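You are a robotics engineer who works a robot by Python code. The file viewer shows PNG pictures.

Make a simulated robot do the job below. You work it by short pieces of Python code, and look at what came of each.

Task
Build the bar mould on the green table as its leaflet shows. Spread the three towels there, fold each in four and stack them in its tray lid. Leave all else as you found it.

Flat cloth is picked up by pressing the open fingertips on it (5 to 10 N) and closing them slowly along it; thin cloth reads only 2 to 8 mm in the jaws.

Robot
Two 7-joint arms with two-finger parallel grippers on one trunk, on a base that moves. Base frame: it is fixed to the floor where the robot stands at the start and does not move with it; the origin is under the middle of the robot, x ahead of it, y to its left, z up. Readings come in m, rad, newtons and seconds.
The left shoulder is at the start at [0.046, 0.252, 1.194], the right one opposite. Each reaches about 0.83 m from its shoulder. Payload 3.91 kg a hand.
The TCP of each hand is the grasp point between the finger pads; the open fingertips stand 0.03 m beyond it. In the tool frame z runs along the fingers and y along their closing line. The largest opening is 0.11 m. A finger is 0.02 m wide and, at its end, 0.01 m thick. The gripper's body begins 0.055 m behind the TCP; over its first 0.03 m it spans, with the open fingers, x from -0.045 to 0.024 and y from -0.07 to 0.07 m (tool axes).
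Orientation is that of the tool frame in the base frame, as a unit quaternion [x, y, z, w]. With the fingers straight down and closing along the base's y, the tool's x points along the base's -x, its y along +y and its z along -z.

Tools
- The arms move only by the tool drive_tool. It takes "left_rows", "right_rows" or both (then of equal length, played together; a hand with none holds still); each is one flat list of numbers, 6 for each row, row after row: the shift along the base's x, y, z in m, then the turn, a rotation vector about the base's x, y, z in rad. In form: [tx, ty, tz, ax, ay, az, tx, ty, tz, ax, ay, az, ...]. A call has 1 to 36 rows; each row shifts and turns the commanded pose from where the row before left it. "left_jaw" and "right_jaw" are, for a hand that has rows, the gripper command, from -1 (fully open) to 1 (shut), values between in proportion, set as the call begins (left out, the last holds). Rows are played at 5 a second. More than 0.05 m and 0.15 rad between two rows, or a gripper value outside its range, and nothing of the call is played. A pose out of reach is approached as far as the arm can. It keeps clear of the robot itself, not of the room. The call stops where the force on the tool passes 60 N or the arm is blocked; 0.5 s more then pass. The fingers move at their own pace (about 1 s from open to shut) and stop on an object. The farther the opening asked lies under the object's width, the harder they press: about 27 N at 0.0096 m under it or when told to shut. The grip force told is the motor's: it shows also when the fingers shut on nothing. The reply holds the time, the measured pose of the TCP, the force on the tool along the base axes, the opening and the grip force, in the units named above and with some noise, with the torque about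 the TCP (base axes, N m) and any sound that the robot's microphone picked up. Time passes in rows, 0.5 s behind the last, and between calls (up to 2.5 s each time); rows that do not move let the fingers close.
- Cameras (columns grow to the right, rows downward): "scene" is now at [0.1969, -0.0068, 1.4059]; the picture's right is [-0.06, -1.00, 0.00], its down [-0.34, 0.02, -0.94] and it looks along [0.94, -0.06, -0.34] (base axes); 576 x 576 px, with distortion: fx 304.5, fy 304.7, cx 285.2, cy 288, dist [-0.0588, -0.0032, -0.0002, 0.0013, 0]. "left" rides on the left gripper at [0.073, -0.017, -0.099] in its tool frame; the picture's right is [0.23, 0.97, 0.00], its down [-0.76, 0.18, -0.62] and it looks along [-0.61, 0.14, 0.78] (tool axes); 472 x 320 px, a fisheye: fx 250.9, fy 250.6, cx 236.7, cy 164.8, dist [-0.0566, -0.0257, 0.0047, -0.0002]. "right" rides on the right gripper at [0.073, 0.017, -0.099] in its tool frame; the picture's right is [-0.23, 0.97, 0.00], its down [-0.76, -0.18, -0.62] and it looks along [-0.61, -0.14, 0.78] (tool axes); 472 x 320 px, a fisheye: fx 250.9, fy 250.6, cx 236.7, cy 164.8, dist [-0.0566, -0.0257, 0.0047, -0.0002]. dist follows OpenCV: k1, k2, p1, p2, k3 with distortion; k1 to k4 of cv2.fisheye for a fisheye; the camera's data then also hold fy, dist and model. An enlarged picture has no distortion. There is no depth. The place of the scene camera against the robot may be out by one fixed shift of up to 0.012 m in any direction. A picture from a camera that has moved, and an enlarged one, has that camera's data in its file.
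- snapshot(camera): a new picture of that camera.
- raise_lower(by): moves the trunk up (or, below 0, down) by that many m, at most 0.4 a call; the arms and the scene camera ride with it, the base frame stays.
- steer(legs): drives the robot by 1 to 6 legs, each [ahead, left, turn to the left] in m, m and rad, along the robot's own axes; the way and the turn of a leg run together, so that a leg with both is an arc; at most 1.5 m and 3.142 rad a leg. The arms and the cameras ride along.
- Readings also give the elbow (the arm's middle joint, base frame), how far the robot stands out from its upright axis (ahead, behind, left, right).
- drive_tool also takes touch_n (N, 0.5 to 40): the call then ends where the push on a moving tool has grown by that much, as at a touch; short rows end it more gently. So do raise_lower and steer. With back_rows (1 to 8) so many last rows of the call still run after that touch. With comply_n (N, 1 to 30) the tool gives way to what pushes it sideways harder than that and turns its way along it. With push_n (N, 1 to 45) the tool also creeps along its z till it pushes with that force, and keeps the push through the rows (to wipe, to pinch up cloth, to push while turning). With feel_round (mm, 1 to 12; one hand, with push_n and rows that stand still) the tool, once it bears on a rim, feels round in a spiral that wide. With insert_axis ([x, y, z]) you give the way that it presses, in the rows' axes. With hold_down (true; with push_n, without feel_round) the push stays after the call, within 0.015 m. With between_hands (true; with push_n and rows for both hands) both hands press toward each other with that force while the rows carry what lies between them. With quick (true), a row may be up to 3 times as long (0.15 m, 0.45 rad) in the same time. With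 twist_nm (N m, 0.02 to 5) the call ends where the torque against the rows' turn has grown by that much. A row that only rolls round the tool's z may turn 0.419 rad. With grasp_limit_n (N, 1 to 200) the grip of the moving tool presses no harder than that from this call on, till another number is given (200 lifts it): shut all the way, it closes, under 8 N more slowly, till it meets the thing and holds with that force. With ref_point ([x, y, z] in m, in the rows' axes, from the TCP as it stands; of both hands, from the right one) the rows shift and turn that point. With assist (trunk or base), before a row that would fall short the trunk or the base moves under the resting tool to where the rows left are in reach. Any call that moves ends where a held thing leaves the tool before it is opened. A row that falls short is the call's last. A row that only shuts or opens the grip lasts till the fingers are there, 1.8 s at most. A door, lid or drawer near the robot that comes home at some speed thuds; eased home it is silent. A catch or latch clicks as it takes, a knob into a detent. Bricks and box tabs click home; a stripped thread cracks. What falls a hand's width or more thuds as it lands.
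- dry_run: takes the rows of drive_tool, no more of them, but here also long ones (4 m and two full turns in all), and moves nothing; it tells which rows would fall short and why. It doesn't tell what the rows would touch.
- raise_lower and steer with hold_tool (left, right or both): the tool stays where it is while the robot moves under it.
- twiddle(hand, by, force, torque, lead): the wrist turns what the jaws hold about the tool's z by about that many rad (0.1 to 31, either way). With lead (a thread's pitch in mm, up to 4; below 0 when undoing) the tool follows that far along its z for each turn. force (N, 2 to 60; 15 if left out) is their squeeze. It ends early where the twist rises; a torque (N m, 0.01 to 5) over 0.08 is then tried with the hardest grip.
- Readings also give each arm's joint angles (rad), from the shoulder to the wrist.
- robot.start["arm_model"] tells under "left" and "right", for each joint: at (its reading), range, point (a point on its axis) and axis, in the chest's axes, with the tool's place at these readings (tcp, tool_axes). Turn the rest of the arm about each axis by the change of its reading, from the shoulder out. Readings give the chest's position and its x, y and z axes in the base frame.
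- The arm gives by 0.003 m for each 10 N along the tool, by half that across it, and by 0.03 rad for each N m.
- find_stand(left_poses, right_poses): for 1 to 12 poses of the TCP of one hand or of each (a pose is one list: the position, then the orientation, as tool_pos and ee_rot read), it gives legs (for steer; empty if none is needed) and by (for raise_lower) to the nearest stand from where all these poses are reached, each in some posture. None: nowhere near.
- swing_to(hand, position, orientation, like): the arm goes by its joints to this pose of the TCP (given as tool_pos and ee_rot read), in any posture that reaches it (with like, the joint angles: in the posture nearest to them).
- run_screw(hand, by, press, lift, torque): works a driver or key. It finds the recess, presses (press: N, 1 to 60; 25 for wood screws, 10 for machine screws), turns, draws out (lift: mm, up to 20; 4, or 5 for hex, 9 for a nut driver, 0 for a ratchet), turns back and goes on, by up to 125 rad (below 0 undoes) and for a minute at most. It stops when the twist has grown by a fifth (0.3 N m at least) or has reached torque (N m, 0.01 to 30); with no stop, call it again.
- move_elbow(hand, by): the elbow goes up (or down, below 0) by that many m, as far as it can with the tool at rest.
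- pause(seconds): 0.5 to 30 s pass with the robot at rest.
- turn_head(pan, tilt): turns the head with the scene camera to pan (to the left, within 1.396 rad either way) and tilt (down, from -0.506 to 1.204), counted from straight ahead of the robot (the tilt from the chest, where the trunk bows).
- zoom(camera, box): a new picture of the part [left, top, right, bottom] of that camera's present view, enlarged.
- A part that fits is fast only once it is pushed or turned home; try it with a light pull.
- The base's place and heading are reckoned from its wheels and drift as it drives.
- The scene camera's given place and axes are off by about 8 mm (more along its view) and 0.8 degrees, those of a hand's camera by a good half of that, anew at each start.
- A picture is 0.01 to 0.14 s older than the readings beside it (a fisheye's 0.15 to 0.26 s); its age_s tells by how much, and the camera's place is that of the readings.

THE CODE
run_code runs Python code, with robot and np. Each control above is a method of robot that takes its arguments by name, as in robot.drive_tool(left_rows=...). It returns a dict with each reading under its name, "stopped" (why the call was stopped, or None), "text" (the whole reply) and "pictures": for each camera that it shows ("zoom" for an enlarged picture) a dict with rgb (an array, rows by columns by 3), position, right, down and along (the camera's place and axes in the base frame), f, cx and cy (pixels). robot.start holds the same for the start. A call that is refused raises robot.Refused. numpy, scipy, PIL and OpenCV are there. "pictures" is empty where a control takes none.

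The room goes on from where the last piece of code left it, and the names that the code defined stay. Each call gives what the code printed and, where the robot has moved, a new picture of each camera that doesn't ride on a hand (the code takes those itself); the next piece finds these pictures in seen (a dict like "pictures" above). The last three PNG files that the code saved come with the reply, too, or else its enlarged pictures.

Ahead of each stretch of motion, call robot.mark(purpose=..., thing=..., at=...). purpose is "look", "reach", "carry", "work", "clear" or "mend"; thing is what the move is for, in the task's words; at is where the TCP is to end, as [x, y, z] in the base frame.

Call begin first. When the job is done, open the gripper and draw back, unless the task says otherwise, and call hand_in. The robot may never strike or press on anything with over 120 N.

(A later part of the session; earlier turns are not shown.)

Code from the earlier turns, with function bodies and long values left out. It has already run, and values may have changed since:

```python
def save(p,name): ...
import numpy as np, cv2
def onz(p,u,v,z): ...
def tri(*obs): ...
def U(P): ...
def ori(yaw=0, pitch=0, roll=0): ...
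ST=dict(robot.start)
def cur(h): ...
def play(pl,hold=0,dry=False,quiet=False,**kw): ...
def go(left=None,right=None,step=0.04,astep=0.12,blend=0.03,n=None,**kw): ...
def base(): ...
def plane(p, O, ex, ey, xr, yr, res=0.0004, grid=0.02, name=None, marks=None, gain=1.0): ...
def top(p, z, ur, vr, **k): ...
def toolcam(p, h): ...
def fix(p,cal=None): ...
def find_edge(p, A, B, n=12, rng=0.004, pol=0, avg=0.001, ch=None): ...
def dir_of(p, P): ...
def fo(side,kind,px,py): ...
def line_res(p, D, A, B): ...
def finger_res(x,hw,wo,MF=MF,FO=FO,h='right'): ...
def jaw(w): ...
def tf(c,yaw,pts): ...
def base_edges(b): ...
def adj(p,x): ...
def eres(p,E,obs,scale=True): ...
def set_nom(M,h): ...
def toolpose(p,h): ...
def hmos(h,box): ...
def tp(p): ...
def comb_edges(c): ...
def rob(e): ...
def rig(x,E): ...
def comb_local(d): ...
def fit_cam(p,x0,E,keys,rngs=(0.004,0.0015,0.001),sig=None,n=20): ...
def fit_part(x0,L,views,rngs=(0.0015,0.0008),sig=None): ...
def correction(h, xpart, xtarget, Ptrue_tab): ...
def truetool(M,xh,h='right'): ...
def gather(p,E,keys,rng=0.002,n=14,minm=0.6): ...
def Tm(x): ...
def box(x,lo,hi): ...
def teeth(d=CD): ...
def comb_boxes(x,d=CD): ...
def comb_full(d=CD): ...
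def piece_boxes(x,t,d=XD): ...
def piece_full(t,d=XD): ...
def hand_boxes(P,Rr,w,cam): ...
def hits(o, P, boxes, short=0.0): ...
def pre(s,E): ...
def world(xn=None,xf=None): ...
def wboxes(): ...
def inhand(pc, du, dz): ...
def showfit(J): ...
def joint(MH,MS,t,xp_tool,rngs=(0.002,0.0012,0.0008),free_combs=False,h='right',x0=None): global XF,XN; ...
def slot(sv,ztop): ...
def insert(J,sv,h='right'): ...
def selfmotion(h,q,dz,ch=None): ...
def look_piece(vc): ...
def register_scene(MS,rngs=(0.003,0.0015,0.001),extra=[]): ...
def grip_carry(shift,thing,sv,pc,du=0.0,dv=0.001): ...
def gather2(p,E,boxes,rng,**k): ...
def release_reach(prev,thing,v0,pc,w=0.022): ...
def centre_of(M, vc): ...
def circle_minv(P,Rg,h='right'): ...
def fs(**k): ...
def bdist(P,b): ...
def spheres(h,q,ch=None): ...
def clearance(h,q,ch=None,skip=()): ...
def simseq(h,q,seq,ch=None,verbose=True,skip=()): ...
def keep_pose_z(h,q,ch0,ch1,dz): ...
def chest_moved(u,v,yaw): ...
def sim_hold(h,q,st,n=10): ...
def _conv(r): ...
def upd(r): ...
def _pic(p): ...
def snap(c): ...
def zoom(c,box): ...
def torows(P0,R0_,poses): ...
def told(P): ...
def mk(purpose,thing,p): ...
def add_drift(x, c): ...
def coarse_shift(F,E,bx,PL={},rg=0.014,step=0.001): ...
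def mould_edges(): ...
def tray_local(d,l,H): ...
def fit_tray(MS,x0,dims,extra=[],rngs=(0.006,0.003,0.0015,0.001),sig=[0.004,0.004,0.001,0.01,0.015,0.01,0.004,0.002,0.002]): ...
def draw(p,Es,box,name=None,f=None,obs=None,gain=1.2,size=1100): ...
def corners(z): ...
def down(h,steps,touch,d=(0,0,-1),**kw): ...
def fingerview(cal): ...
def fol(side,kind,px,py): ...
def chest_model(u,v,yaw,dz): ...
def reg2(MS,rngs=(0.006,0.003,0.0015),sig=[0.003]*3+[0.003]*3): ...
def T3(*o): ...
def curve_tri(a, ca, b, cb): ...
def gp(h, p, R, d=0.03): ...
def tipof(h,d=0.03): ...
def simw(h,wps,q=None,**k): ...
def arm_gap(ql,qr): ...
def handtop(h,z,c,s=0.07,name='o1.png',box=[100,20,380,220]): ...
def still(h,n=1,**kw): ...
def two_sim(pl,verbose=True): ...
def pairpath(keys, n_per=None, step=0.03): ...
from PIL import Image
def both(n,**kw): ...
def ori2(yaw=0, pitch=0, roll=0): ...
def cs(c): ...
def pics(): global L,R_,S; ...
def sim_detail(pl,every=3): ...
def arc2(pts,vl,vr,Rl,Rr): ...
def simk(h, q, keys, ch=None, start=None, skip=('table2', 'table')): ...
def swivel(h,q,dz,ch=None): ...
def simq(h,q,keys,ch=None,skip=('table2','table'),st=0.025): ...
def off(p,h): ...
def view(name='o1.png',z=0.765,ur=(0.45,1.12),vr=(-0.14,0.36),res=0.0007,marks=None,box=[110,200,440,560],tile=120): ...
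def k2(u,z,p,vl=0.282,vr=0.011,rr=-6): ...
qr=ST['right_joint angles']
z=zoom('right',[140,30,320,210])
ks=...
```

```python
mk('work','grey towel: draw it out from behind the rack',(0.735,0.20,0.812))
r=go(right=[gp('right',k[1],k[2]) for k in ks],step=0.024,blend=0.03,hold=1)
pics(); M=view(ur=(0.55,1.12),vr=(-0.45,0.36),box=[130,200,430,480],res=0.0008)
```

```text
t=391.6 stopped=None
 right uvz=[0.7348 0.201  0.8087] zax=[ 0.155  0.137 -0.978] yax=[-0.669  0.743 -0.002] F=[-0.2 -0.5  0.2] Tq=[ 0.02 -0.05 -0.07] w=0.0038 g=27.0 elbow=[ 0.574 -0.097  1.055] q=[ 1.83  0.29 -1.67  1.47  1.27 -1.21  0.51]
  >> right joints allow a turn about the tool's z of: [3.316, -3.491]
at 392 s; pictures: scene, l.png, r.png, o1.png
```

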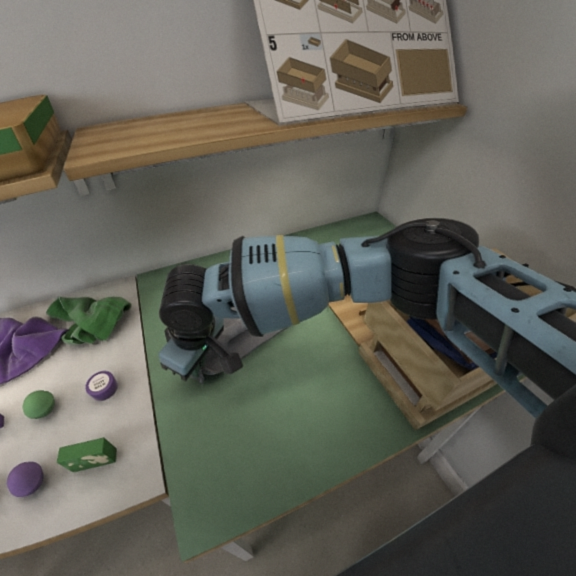

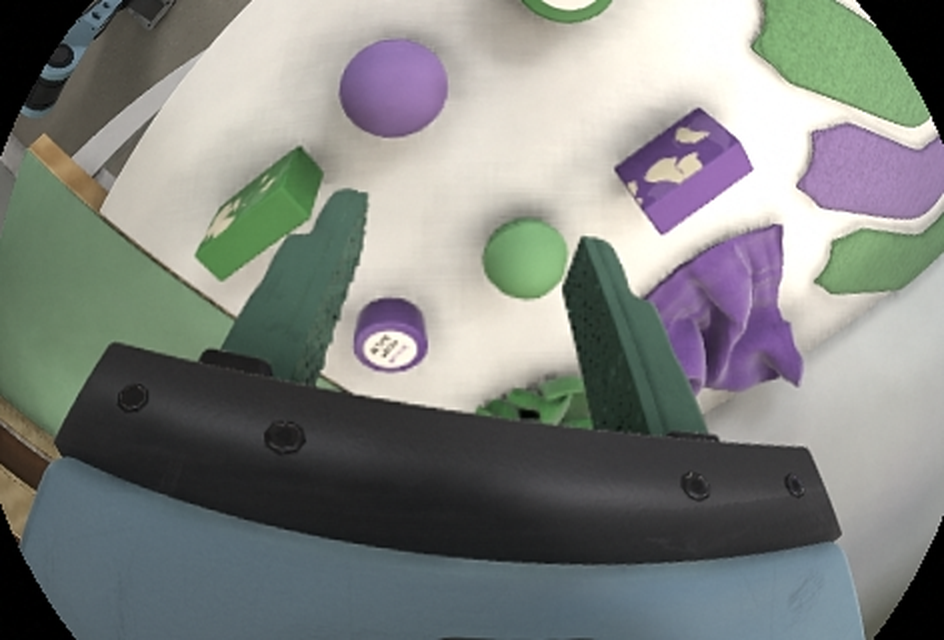

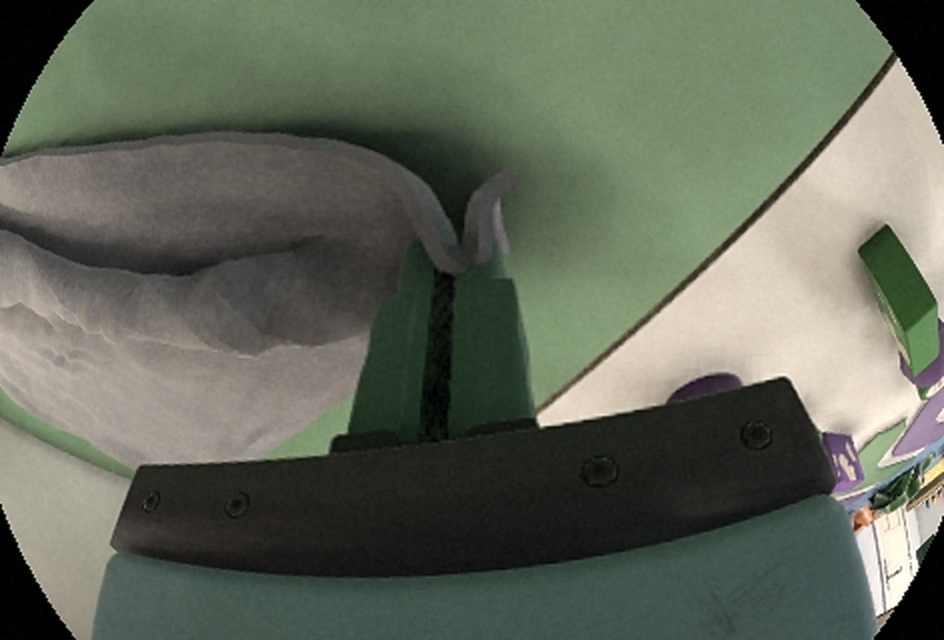

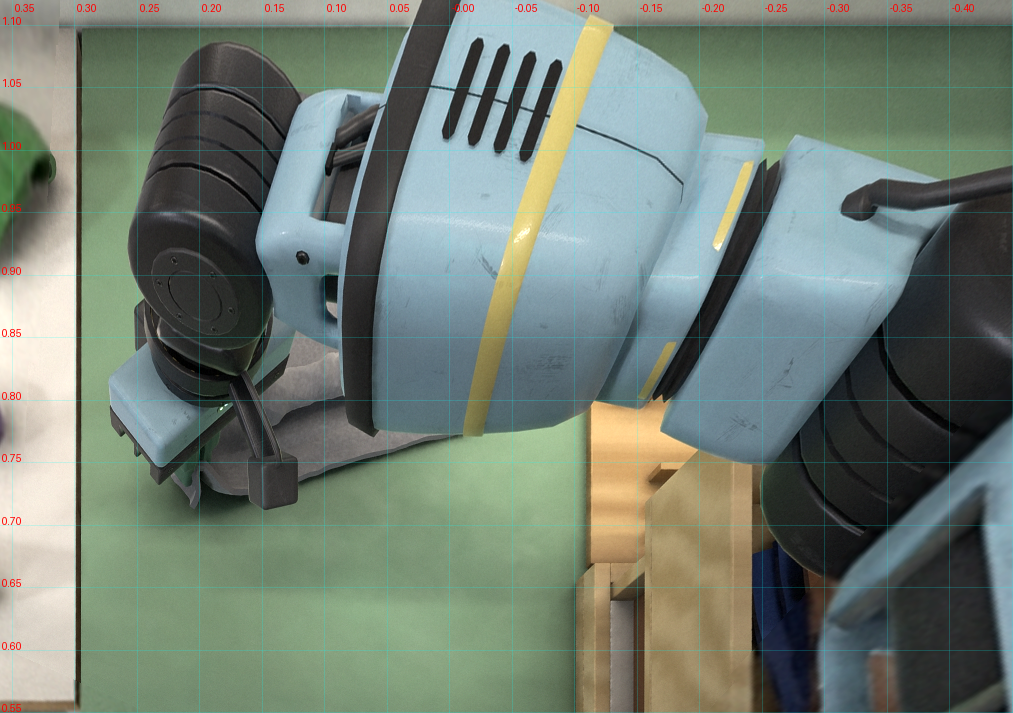

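```python
ks=[('a',(0.66,0.215,0.781),ori(48,6)),('b',(0.60,0.215,0.776),ori(50,2))]
simk('right',ST['right_joint angles'],ks)
r=go(right=[gp('right',k[1],k[2]) for k in ks],step=0.024,blend=0.02)
mk('reach','grey towel, two corners',(0.59,0.21,0.80))
keys=[((0.675,0.51,0.90),ori2(-50,10,0),(0.603,0.213,0.82),ori(48,3)),
      ((0.63,0.42,0.89),ori2(-48,7,0),(0.68,0.10,0.90),ori(25,14)),
      ((0.575,0.285,0.85),ori2(-45,4,0),(0.76,-0.02,0.93),ori(5,22))]
pl=pairpath(keys,step=0.035); pl={h:[cur(h)]*2+pl[h] for h in pl}; q=two_sim(pl)
r=play(pl,hold=2,left_jaw=jaw(0.06),right_jaw=jaw(0.055))
pics(); M=view()
```

```text
a        el [ 0.575 -0.097  1.058] q [ 1.84  0.28 -1.71  1.68  1.29 -1.32  0.61] clr (0.055, 'elbow', 'trayL') err 0.000 marg 0.69
b        el [ 0.574 -0.093  1.053] q [ 1.83  0.27 -1.74  1.83  1.28 -1.38  0.73] clr (0.053, 'elbow', 'trayL') err 0.000 marg 0.63
t=393.5 stopped=None
 right uvz=[0.5992 0.2136 0.8059] zax=[ 0.027  0.025 -0.999] yax=[-0.766  0.643 -0.004] F=[ 0.2 -0.5  0.5] Tq=[ 0.05 -0.02 -0.07] w=0.0038 g=26.8 elbow=[ 0.575 -0.094  1.057] q=[ 1.85  0.27 -1.76  1.83  1.29 -1.37  0.74]
  >> right joints allow a turn about the tool's z of: [2.618, -3.665]
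14 rows {'gap': (0.156, 'body', 'body', 5), 'left': (0.161, 'body', 'shelf', 0), 'right': (0.056, 'elbow', 'trayL', 0)} err 0.000 marg 0.28 [ 1.72  0.42 -1.43  2.1   1.25 -1.73  0.84] [ 2.05  0.89 -1.55  1.89  1.27 -1.36  0.95]
t=397.2 stopped=None
 left uvz=[0.5761 0.2735 0.8822] zax=[ 0.076 -0.002 -0.997] yax=[0.708 0.704 0.052] F=[0.2 0.2 0.4] Tq=[-0.02  0.04  0.  ] w=0.0595 g=0.0 elbow=[0.553 0.579 1.028] q=[ 1.71  0.42 -1.42  2.1   1.23 -1.74  0.84]
 right uvz=[ 0.7496 -0.0203  0.9581] zax=[ 0.368  0.036 -0.929] yax=[-0.091  0.996  0.003] F=[-0.1 -0.1  0.1] Tq=[ 0.   -0.01  0.01] w=0.0550 g=0.1 elbow=[ 0.49  -0.271  1.127] q=[ 2.04  0.88 -1.53  1.88  1.27 -1.37  0.94]
  >> left_mean force: [0.1, -0.1, 0.35] | right_mean force: [-0.1, -0.16, 0.32] | left joints allow a turn about the tool's z of: [3.84, -2.269] | right joints allow a turn about the tool's z of: [2.094, -4.014]
at 397 s; pictures: scene, l.png, r.png, o1.png
```

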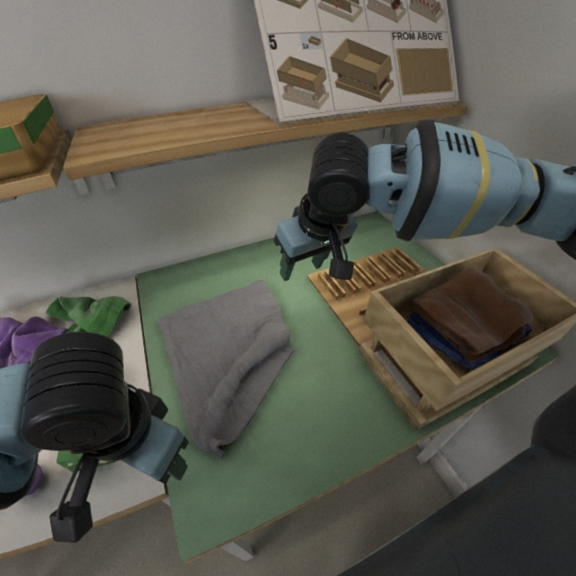

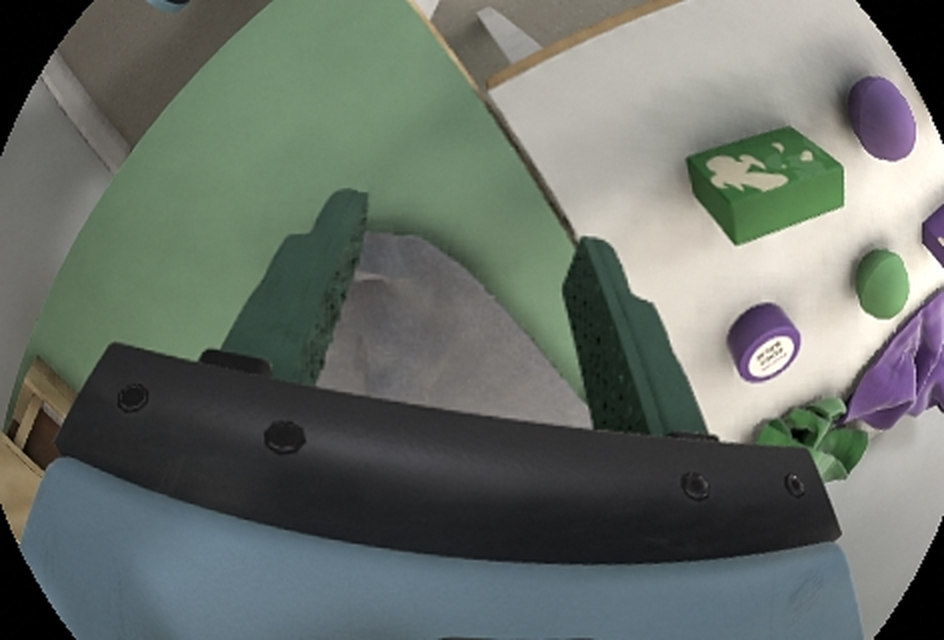

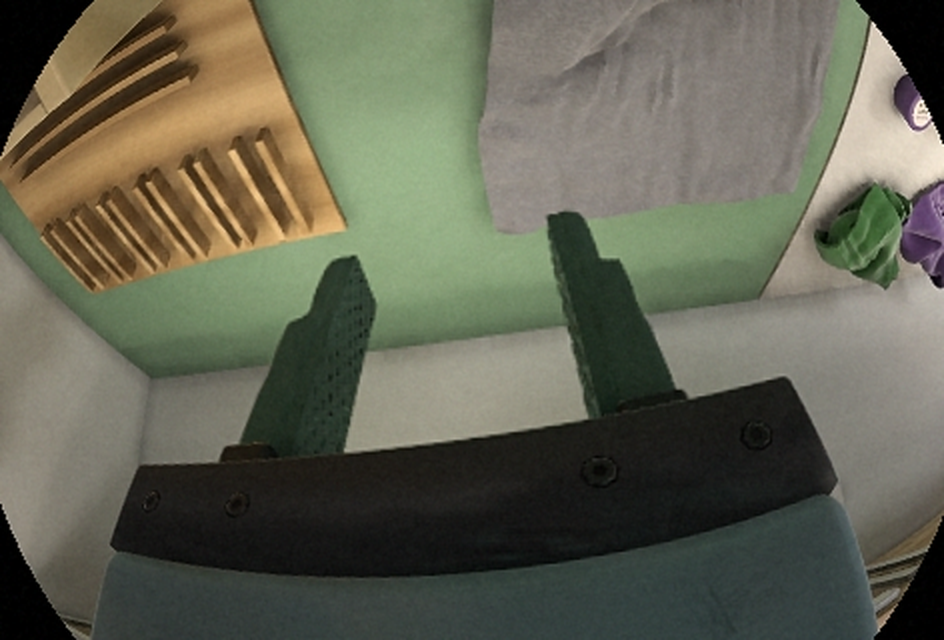

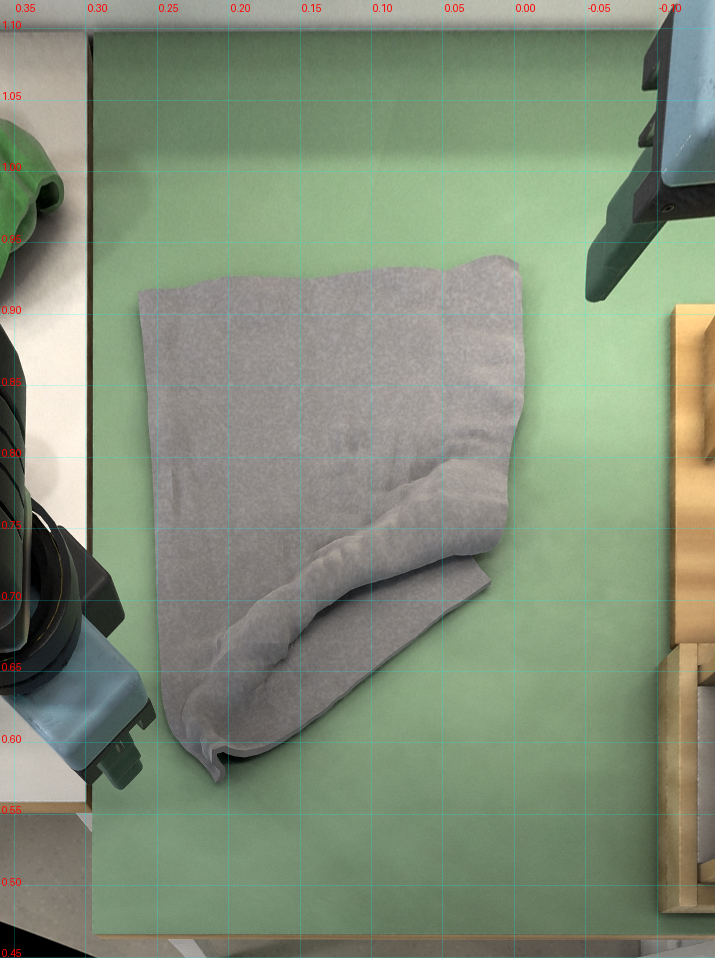

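```python
keys=[((0.582,0.245,0.835),ori2(-32,3,0),(0.83,0.12,0.885),ori(28,27)),
      ((0.590,0.202,0.80),ori2(-18,3,0),(0.893,0.241,0.80),ori(46,30))]
pl=pairpath(keys,step=0.033); q=two_sim(pl); sim_detail(pl,4)
simk('right',q['right'],[('g',(0.902,0.247,0.769),ori(47,30))])
```

```text
11 rows {'gap': (0.045, 'body', 'fore', 10), 'left': (0.119, 'body', 'table', 10), 'right': (0.058, 'wrist', 'shelf', 8)} err 0.000 marg 0.26 [ 1.61  0.16 -1.45  1.8   1.11 -1.71  1.26] [ 1.79  0.07 -1.53  0.82  1.39 -0.89 -0.05]
0  | l el [0.55 0.57 1.03] q [ 1.7  0.4 -1.4  2.1  1.2 -1.7  0.9] (0.256, 'fore', 'shelf') | r el [ 0.5  -0.26  1.12] q [ 2.   0.8 -1.5  1.9  1.3 -1.3  0.9] (0.093, 'body', 'shelf')
4  | l el [0.56 0.54 1.01] q [ 1.7  0.3 -1.4  2.   1.2 -1.7  1. ] (0.249, 'fore', 'shelf') | r el [ 0.55 -0.18  1.1 ] q [ 2.   0.5 -1.6  1.6  1.2 -1.1  0.6] (0.069, 'body', 'shelf')
8  | l el [0.56 0.51 1.  ] q [ 1.6  0.2 -1.4  1.8  1.1 -1.7  1.2] (0.223, 'body', 'trayL') | r el [ 0.58 -0.07  1.06] q [ 1.8  0.2 -1.6  1.1  1.3 -0.9  0.2] (0.058, 'wrist', 'shelf')
10  | l el [0.56 0.5  0.99] q [ 1.6  0.2 -1.4  1.8  1.1 -1.7  1.3] (0.212, 'body', 'trayL') | r el [ 0.58 -0.03  1.04] q [ 1.8  0.1 -1.5  0.8  1.4 -0.9 -0. ] (0.063, 'wrist', 'shelf')
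g        el [0.571 0.009 1.03 ] q [ 1.74 -0.03 -1.5   0.6   1.44 -0.85 -0.22] clr (0.068, 'elbow', 'trayL') err 0.000 marg 0.37
at 397 s; pictures: none, as the robot has not moved
```

```python
keys=[((0.582,0.245,0.835),ori(-36,10),(0.83,0.12,0.885),ori(28,27)),
      ((0.588,0.203,0.80),ori(-28,16),(0.893,0.241,0.80),ori(46,30))]
pl=pairpath(keys,step=0.033); q=two_sim(pl)
pl_=pairpath(keys+[((0.594,0.20,0.768),ori(-28,16),(0.902,0.247,0.769),ori(47,30))],step=0.033); two_sim(pl_)
r=play(pl,hold=2)
handtop('left',0.768,(0.60,0.19),s=0.06,name='o2.png'); handtop('right',0.765,(0.90,0.245),s=0.06,name='o3.png')
z=zoom('left',[150,30,330,210]); Image.fromarray(np.rot90(np.clip(z['rgb']*1.5,0,255).astype(np.uint8),2)).resize((800,800),Image.LANCZOS).save('z.png')
```

```text
11 rows {'gap': (0.071, 'body', 'fore', 10), 'left': (0.118, 'body', 'table', 10), 'right': (0.058, 'wrist', 'shelf', 8)} err 0.000 marg 0.28 [ 1.58  0.25 -1.49  2.    0.88 -1.61  1.18] [ 1.79  0.07 -1.53  0.82  1.39 -0.89 -0.05]
12 rows {'gap': (0.064, 'body', 'fore', 11), 'left': (0.085, 'body', 'table', 11), 'right': (0.058, 'wrist', 'shelf', 8)} err 0.000 marg 0.28 [ 1.54  0.25 -1.53  1.93  0.82 -1.54  1.16] [ 1.74 -0.03 -1.5   0.6   1.44 -0.85 -0.22]
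t=399.9 stopped=None
 left uvz=[0.5837 0.1946 0.8305] zax=[ 0.241 -0.127 -0.962] yax=[0.466 0.885 0.   ] F=[-0.3  0.5  0.4] Tq=[-0.07 -0.02 -0.01] w=0.0595 g=0.1 elbow=[0.549 0.526 0.983] q=[ 1.58  0.25 -1.5   2.    0.88 -1.61  1.19]
 right uvz=[0.8819 0.23   0.8257] zax=[ 0.348  0.362 -0.865] yax=[-0.722  0.692 -0.001] F=[ 0.1 -0.9 -0.1] Tq=[0.1  0.01 0.06] w=0.0550 g=0.1 elbow=[ 0.578 -0.028  1.045] q=[ 1.79  0.08 -1.53  0.83  1.39 -0.89 -0.05]
  >> left_mean force: [-0.22, 0.44, 0.39] | right_mean force: [-0.1, -0.31, -0.05] | left joints allow a turn about the tool's z of: [4.712, -2.269] | right joints allow a turn about the tool's z of: [3.142, -2.967]
at 400 s; pictures: scene, o2.png, o3.png, z.png
```

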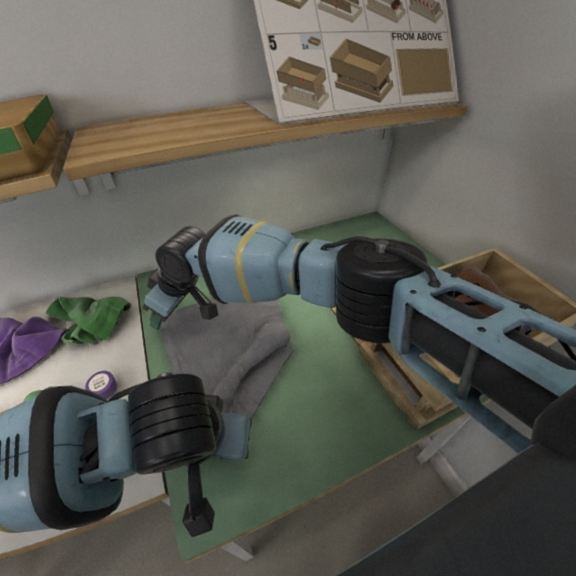

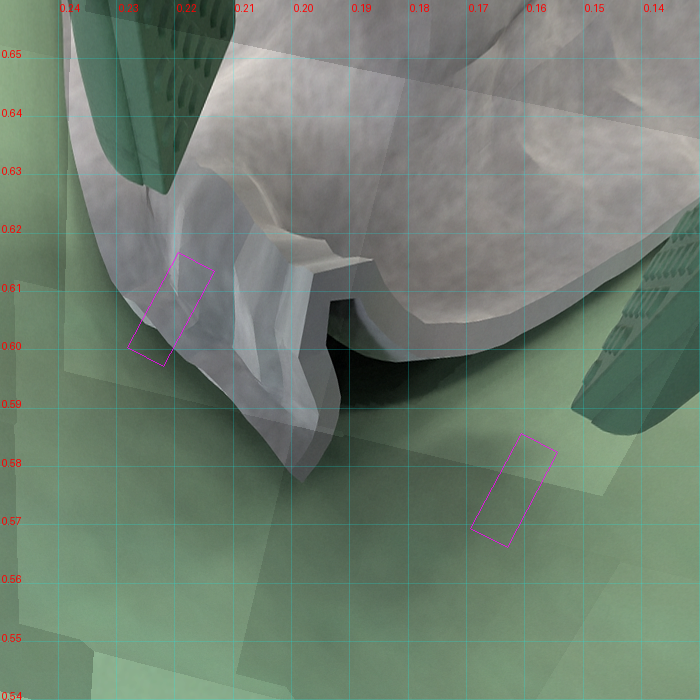

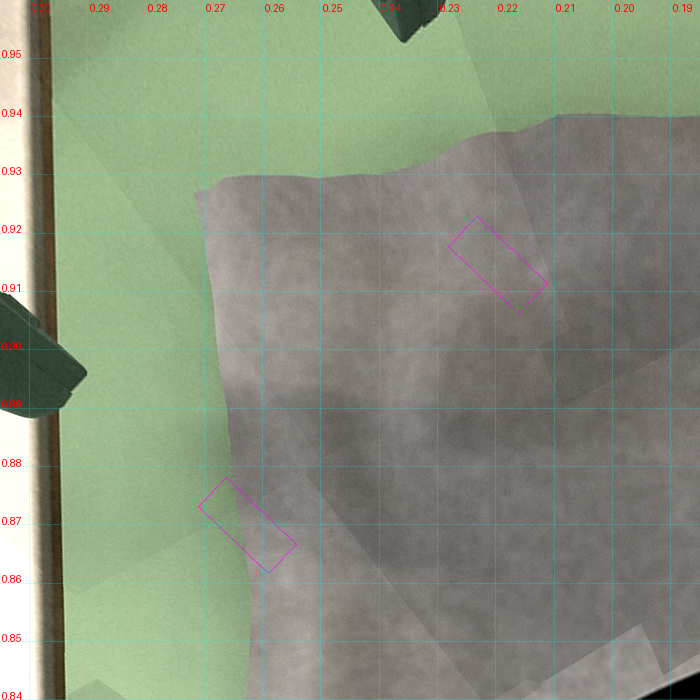

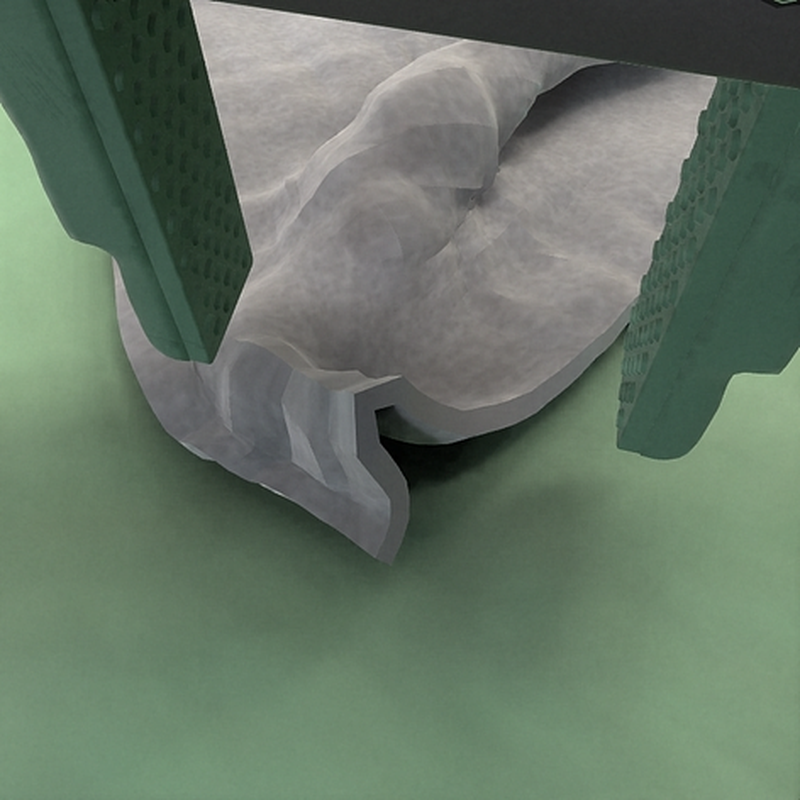

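```python
keys=[((0.592,0.209,0.785),ori(-15,15),(0.909,0.252,0.787),ori(47,31)),((0.593,0.21,0.771),ori(-12,14),(0.913,0.255,0.773),ori(47,31))]
pl=pairpath(keys,step=0.018); q=two_sim(pl); r=play(pl,quiet=True)
r=both(6,push_n=4); print(tipof('left'),tipof('right'))
pics()
```

```text
4 rows {'gap': (0.037, 'wrist', 'elbow', 3), 'left': (0.089, 'body', 'table', 3), 'right': (0.064, 'cam', 'table', 3)} err 0.000 marg 0.27 [ 1.51  0.23 -1.5   1.92  0.82 -1.66  1.4 ] [ 1.74 -0.13 -1.45  0.41  1.49 -0.84 -0.36]
t=402.8 stopped=None
 left uvz=[0.5897 0.1988 0.7951] zax=[ 0.235 -0.052 -0.971] yax=[ 0.209  0.978 -0.002] F=[ 0.2 -0.4  1.8] Tq=[-0.08 -0.02  0.01] w=0.0598 g=0.0 elbow=[0.538 0.517 0.961] q=[ 1.51  0.23 -1.51  1.91  0.81 -1.64  1.4 ]
 right uvz=[0.9044 0.2452 0.7961] zax=[ 0.358  0.371 -0.857] yax=[-0.726  0.687 -0.006] F=[-3.2 -2.4  5.1] Tq=[-0.09 -0.04 -0.07] w=0.0547 g=0.1 elbow=[0.563 0.056 1.036] q=[ 1.74 -0.18 -1.43  0.32  1.49 -0.83 -0.41]
  >> left_mean force: [0.1, 0.16, 0.45] | right_mean force: [-1.88, -0.71, 2.25] | left joints allow a turn about the tool's z of: [4.887, -2.443] | right joints allow a turn about the tool's z of: [3.491, -2.618]
[0.5938 0.2093 0.764 ] [0.9152 0.2563 0.7704]
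at 403 s; pictures: scene, l.png, r.png
```

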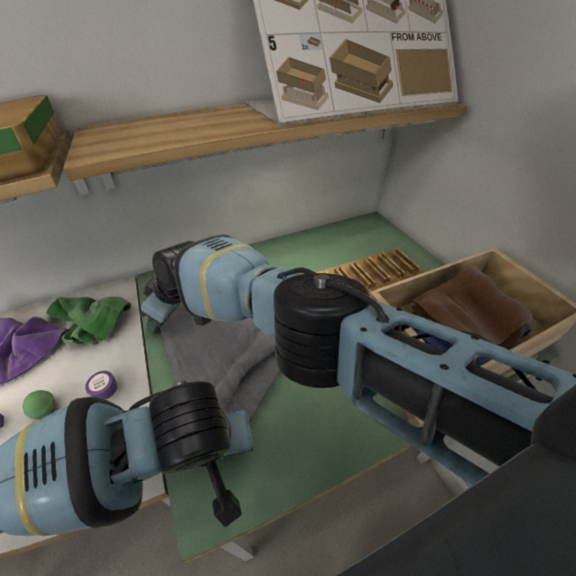

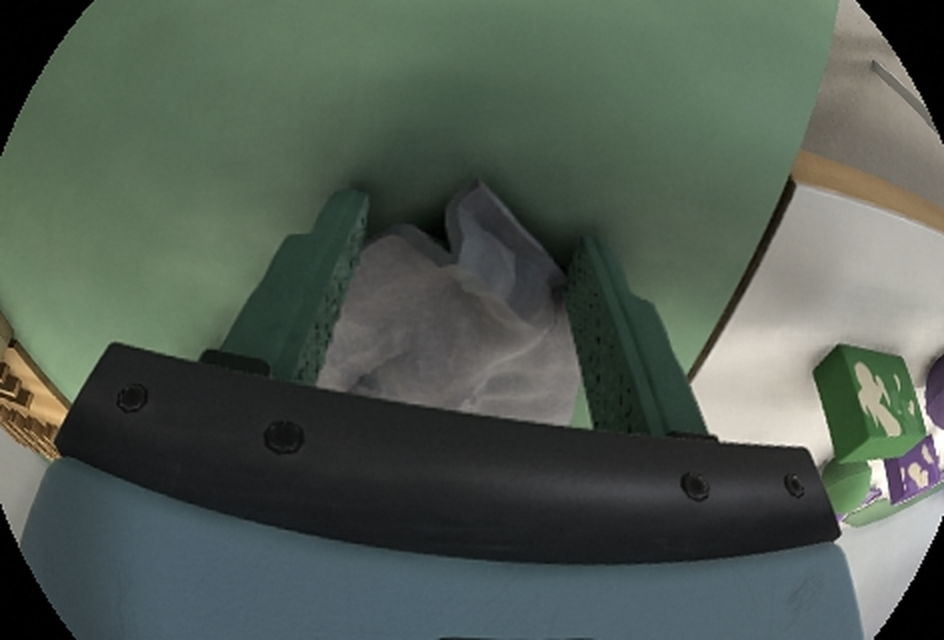

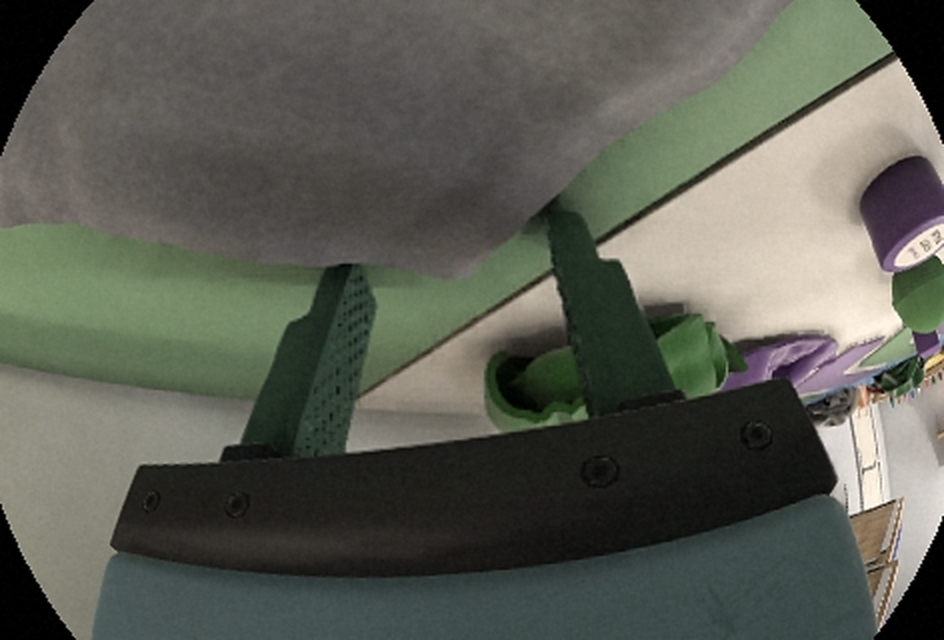

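```python
r=both(5,left_jaw=1,right_jaw=1,push_n=3); print(tipof('left'),tipof('right'))
pics()
```

```text
t=405.5 stopped=None
 left uvz=[0.5901 0.1989 0.795 ] zax=[ 0.237 -0.054 -0.97 ] yax=[ 0.211  0.977 -0.003] F=[ 0.7 -0.2  3.4] Tq=[-0.03 -0.03 -0.02] w=0.0051 g=26.9 elbow=[0.538 0.518 0.961] q=[ 1.51  0.23 -1.51  1.91  0.81 -1.64  1.4 ]
 right uvz=[0.9045 0.2451 0.7961] zax=[ 0.354  0.378 -0.856] yax=[-0.729  0.684  0.   ] F=[-1.4 -1.3  2.8] Tq=[-0.   -0.03 -0.01] w=0.0048 g=26.9 elbow=[0.563 0.055 1.036] q=[ 1.74 -0.17 -1.42  0.32  1.5  -0.83 -0.41]
  >> left_mean force: [0.53, -0.32, 3.33] | right_mean force: [-1.71, -0.96, 2.84] | left joints allow a turn about the tool's z of: [4.887, -2.443] | right joints allow a turn about the tool's z of: [3.316, -2.618]
[0.5942 0.2093 0.7639] [0.9151 0.2564 0.7704]
at 406 s; pictures: scene, l.png, r.png
```

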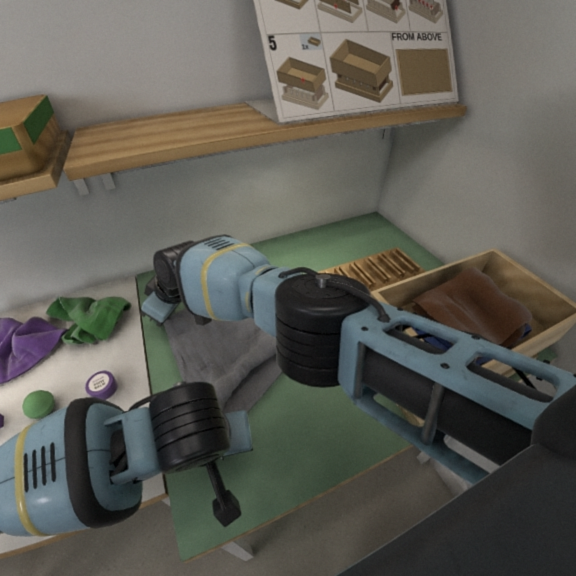

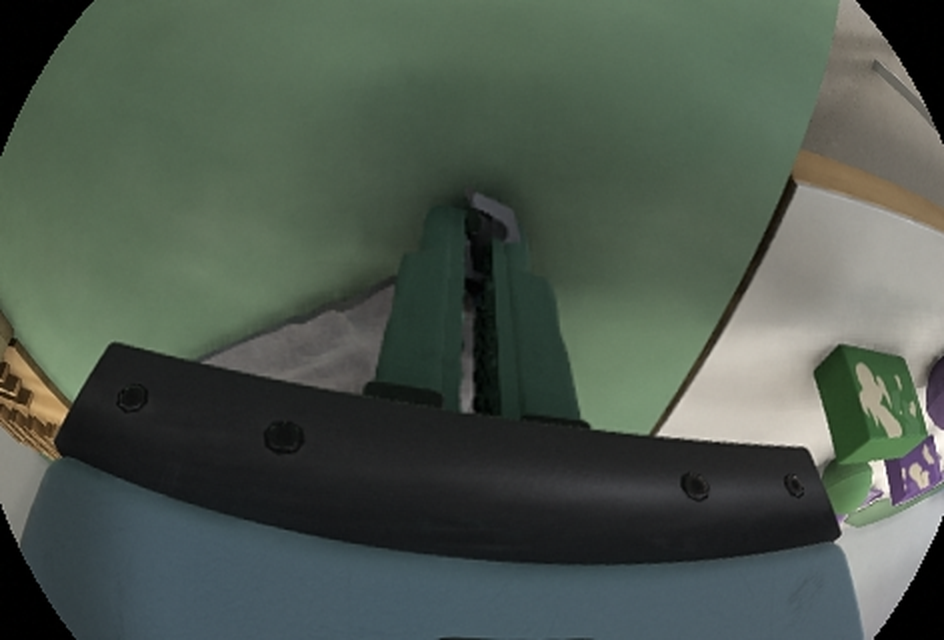

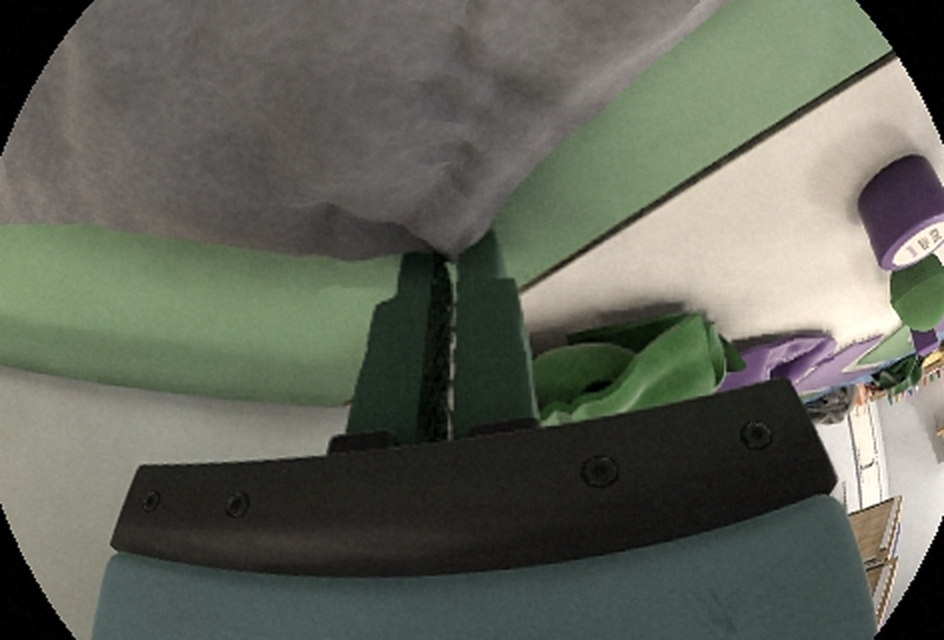

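```python
lift=[((0.585,0.228,0.81),ori2(-25,14,-7),(0.885,0.235,0.81),ori2(45,22,20)),
      ((0.568,0.265,0.945),ori2(-65,15,-15),(0.812,0.125,0.94),ori2(18,24,14)),
      ((0.577,0.28,1.04),ori2(-100,20,-20),(0.715,0.02,1.04),ori2(-15,23,13)),
      ((0.575,0.292,1.06),ori2(-120,20,-22),(0.58,-0.01,1.06),ori2(-48,12,12))]
layk=[((0.538,0.325,1.03),ori2(-118,11,-19),(0.535,0.017,1.03),ori2(-50,5,10)),
      ((0.525,0.33,0.99),ori2(-115,9,-17),(0.525,0.021,0.99),ori2(-52,2,8)),
      ((0.57,0.308,0.965),ori2(-118,12,-14),(0.57,0.0,0.965),ori2(-52,8,5)),
      ((0.66,0.292,0.90),ori2(-125,16,-9),(0.66,-0.016,0.90),ori2(-55,10,-4))]
lay2=[((0.75,0.285,0.815),ori2(-130,18,-5),(0.755,-0.023,0.82),ori2(-55,11,-6)),
     ((0.79,0.283,0.783),ori2(-134,19,-2),(0.80,-0.025,0.783),ori2(-48,11,-4)),
     ((0.812,0.283,0.773),ori2(-135,19,0),(0.83,-0.025,0.772),ori2(-45,11,-3))]
pl=pairpath(lift+layk+lay2,step=0.03); q=two_sim(pl); sim_detail(pl,4)
```

```text
36 rows {'gap': (0.07, 'body', 'fore', 0), 'left': (0.073, 'body', 'table', 35), 'right': (0.029, 'body', 'trayL', 30)} err 0.000 marg 0.05 [ 1.77  0.24 -1.59  1.28  1.03 -1.26 -1.22] [ 1.83  0.57 -1.64  1.26  1.27 -1.23  1.54]
0  | l el [0.54 0.53 0.97] q [ 1.5  0.3 -1.5  2.   0.8 -1.6  1.3] (0.234, 'body', 'trayL') | r el [0.57 0.01 1.04] q [ 1.8 -0.  -1.5  0.6  1.4 -0.9 -0.1] (0.074, 'wrist', 'shelf')
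4  | l el [0.55 0.57 1.03] q [ 1.7  0.4 -1.4  2.2  1.  -1.6  1. ] (0.26, 'elbow', 'shelf') | r el [ 0.57 -0.12  1.09] q [ 1.9  0.3 -1.6  1.3  1.2 -1.   0.6] (0.062, 'wrist', 'shelf')
8  | l el [0.55 0.61 1.08] q [ 1.9  0.5 -1.3  2.3  1.3 -1.6  0.6] (0.252, 'elbow', 'shelf') | r el [ 0.55 -0.19  1.13] q [ 2.   0.6 -1.5  1.7  1.3 -1.2  0.9] (0.062, 'body', 'shelf')
12  | l el [0.55 0.62 1.13] q [ 2.   0.6 -1.2  2.4  1.4 -1.6  0.2] (0.256, 'elbow', 'shelf') | r el [ 0.49 -0.26  1.15] q [ 2.1  0.9 -1.4  2.   1.4 -1.4  1.3] (0.128, 'body', 'shelf')
16  | l el [0.54 0.64 1.14] q [ 2.   0.6 -1.1  2.4  1.5 -1.6 -0.1] (0.265, 'elbow', 'shelf') | r el [ 0.45 -0.3   1.17] q [ 2.2  1.  -1.3  2.2  1.7 -1.6  1.8] (0.105, 'elbow', 'wallR')
20  | l el [0.52 0.67 1.13] q [ 2.   0.7 -1.1  2.4  1.6 -1.6 -0.3] (0.285, 'elbow', 'shelf') | r el [ 0.44 -0.31  1.17] q [ 2.2  1.1 -1.3  2.4  1.9 -1.6  2.3] (0.098, 'elbow', 'wallR')
24  | l el [0.54 0.64 1.09] q [ 1.9  0.6 -1.3  2.3  1.4 -1.6 -0.4] (0.252, 'body', 'shelf') | r el [ 0.45 -0.3   1.14] q [ 2.1  1.  -1.5  2.4  1.6 -1.6  2.2] (0.104, 'elbow', 'wallR')
28  | l el [0.55 0.61 1.07] q [ 1.8  0.5 -1.4  2.   1.1 -1.5 -0.7] (0.189, 'body', 'shelf') | r el [ 0.49 -0.27  1.11] q [ 2.   0.9 -1.6  2.   1.3 -1.5  2.1] (0.052, 'body', 'trayL')
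32  | l el [0.56 0.56 1.04] q [ 1.8  0.4 -1.5  1.6  1.  -1.3 -1. ] (0.141, 'wrist', 'shelf') | r el [ 0.52 -0.22  1.08] q [ 1.9  0.7 -1.6  1.6  1.2 -1.3  1.9] (0.042, 'body', 'trayL')
35  | l el [0.57 0.52 1.04] q [ 1.8  0.2 -1.6  1.3  1.  -1.3 -1.2] (0.119, 'wrist', 'shelf') | r el [ 0.54 -0.19  1.06] q [ 1.8  0.6 -1.6  1.3  1.3 -1.2  1.5] (0.03, 'fore', 'trayF')
at 406 s; pictures: none, as the robot has not moved
```

```python
pl=pairpath(lift,step=0.03)
mk('work','grey towel: lift by two corners to spread it',(0.574,-0.016,1.088))
r=play(pl,hold=3)
pics(); z=zoom('scene',[40,200,400,560]); save(z,'z.png')
```

```text
t=410.3 stopped=None
 left uvz=[0.5683 0.2908 1.0867] zax=[ 0.346 -0.355 -0.869] yax=[ 0.815 -0.346  0.466] F=[-0.6  0.1  0.2] Tq=[-0.02 -0.01  0.09] w=0.0051 g=27.0 elbow=[0.538 0.645 1.144] q=[ 2.06  0.63 -1.1   2.36  1.5  -1.59 -0.3 ]
 right uvz=[ 0.5733 -0.0164  1.0881] zax=[ 0.203  0.202 -0.958] yax=[0.727 0.625 0.286] F=[-0.  -0.2 -0.1] Tq=[ 0.02 -0.02  0.06] w=0.0032 g=26.5 elbow=[ 0.418 -0.322  1.168] q=[ 2.23  1.13 -1.24  2.31  1.84 -1.61  2.09]
  >> left_mean force: [-0.38, 0.38, 0.2] | right_mean force: [-0.4, -0.04, -0.1] | left joints allow a turn about the tool's z of: [2.618, -3.316] | right joints allow a turn about the tool's z of: [0.873, -5.061]
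at 411 s; pictures: scene, l.png, r.png, z.png
```

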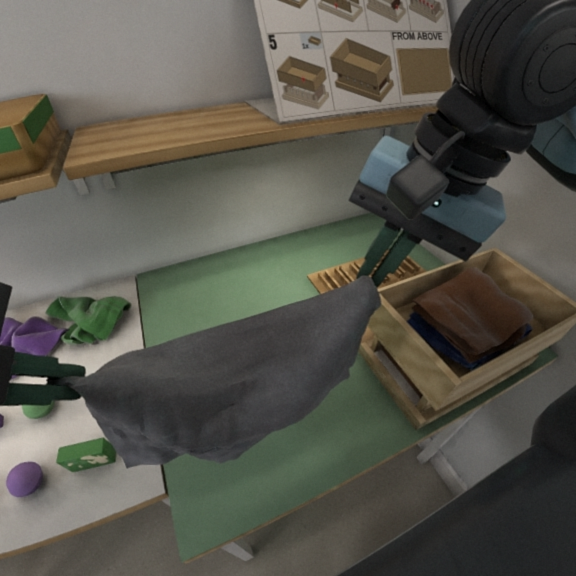

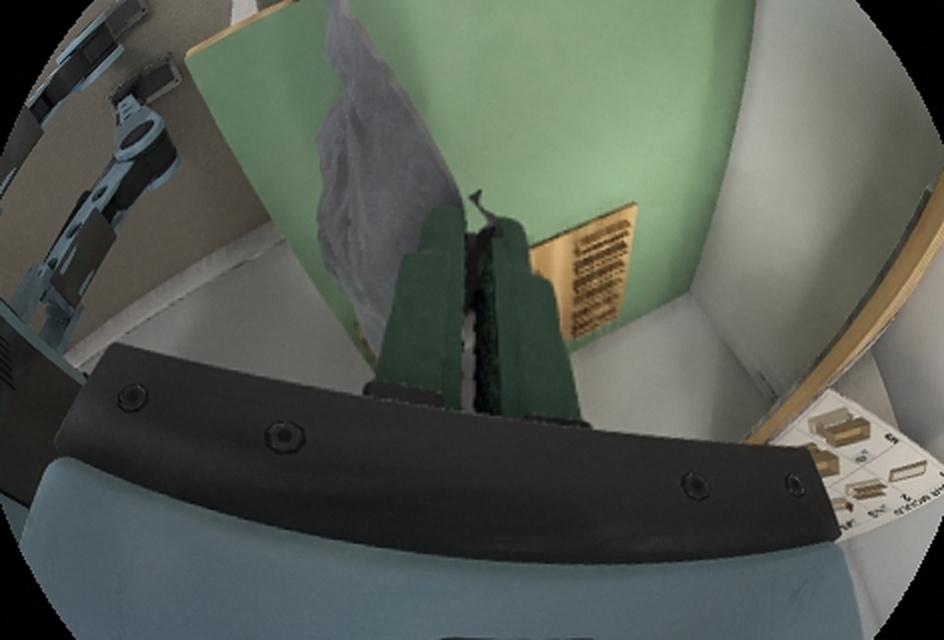

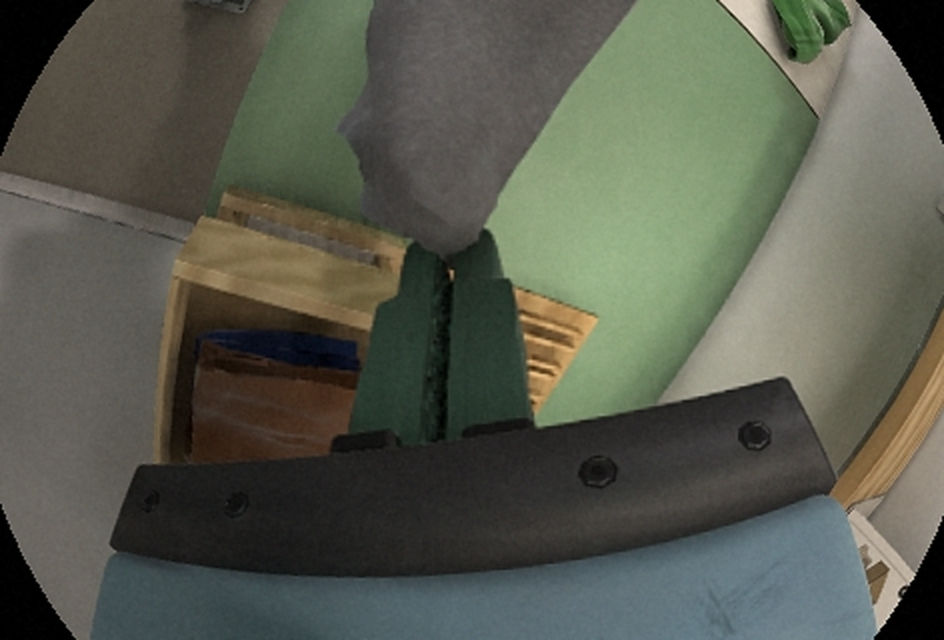

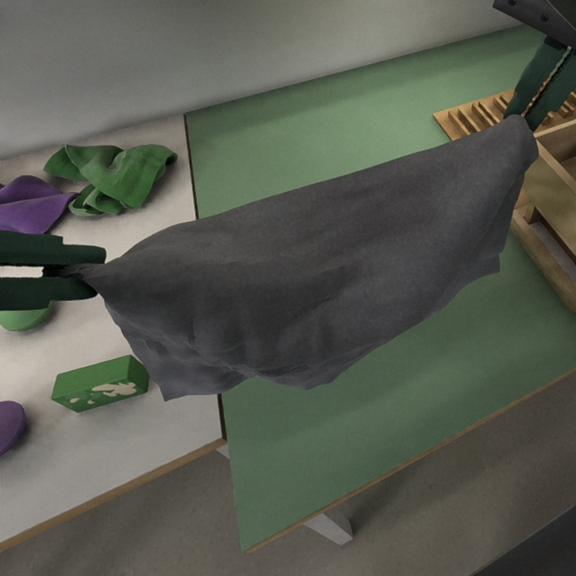

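```python
P,e=tri((S,350,377),(R_,169,65)); print('O',U(P),e, U(onz(S,127,467,0.82)))
layk=[((0.54,0.288,1.03),ori2(-120,12,-19),(0.537,-0.014,1.03),ori2(-50,5,8)),
      ((0.528,0.288,0.992),ori2(-120,10,-17),(0.528,-0.014,0.992),ori2(-52,2,5)),
      ((0.57,0.286,0.965),ori2(-122,12,-14),(0.57,-0.016,0.965),ori2(-54,8,2)),
      ((0.66,0.284,0.90),ori2(-126,16,-9),(0.66,-0.018,0.90),ori2(-57,10,-5))]
lay2=[((0.752,0.281,0.815),ori2(-130,18,-5),(0.755,-0.021,0.82),ori2(-55,11,-7)),
     ((0.795,0.28,0.783),ori2(-134,19,-2),(0.80,-0.023,0.783),ori2(-48,11,-4)),
     ((0.818,0.28,0.773),ori2(-135,19,0),(0.83,-0.023,0.772),ori2(-45,11,-3))]
pl=pairpath(layk+lay2,step=0.022); q=two_sim(pl)
mk('work','grey towel: spread it flat on the table',(0.824,-0.021,0.80))
r=play(pl,hold=1)
pics(); M=view(ur=(0.5,0.92),vr=(-0.14,0.38),box=[90,260,420,530])
```

```text
O [ 0.5538 -0.0048  0.8915] [0.0079, 0.0079] [0.5941 0.3317 0.82  ]
23 rows {'gap': (0.116, 'body', 'cam', 17), 'left': (0.073, 'body', 'table', 22), 'right': (0.029, 'fore', 'trayF', 21)} err 0.000 marg 0.08 [ 1.78  0.22 -1.6   1.24  1.05 -1.25 -1.24] [ 1.82  0.57 -1.62  1.26  1.26 -1.24  1.55]
t=416.3 stopped=None
 left uvz=[0.811  0.2682 0.8037] zax=[ 0.324  0.002 -0.946] yax=[ 0.667 -0.71   0.226] F=[-0.7  0.4  1.1] Tq=[-0.1  -0.01  0.05] w=0.0051 g=27.0 elbow=[0.574 0.514 1.041] q=[ 1.78  0.22 -1.6   1.24  1.05 -1.25 -1.24]
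 right uvz=[ 0.8246 -0.0213  0.8   ] zax=[ 0.193 -0.047 -0.98 ] yax=[0.697 0.709 0.103] F=[-0.5 -0.3 -0.2] Tq=[ 0.02 -0.08 -0.03] w=0.0032 g=26.9 elbow=[ 0.544 -0.186  1.061] q=[ 1.83  0.57 -1.63  1.26  1.27 -1.23  1.55]
  >> left joints allow a turn about the tool's z of: [1.745, -5.061] | right joints allow a turn about the tool's z of: [1.571, -4.538]
at 418 s; pictures: scene, l.png, r.png, o1.png
```

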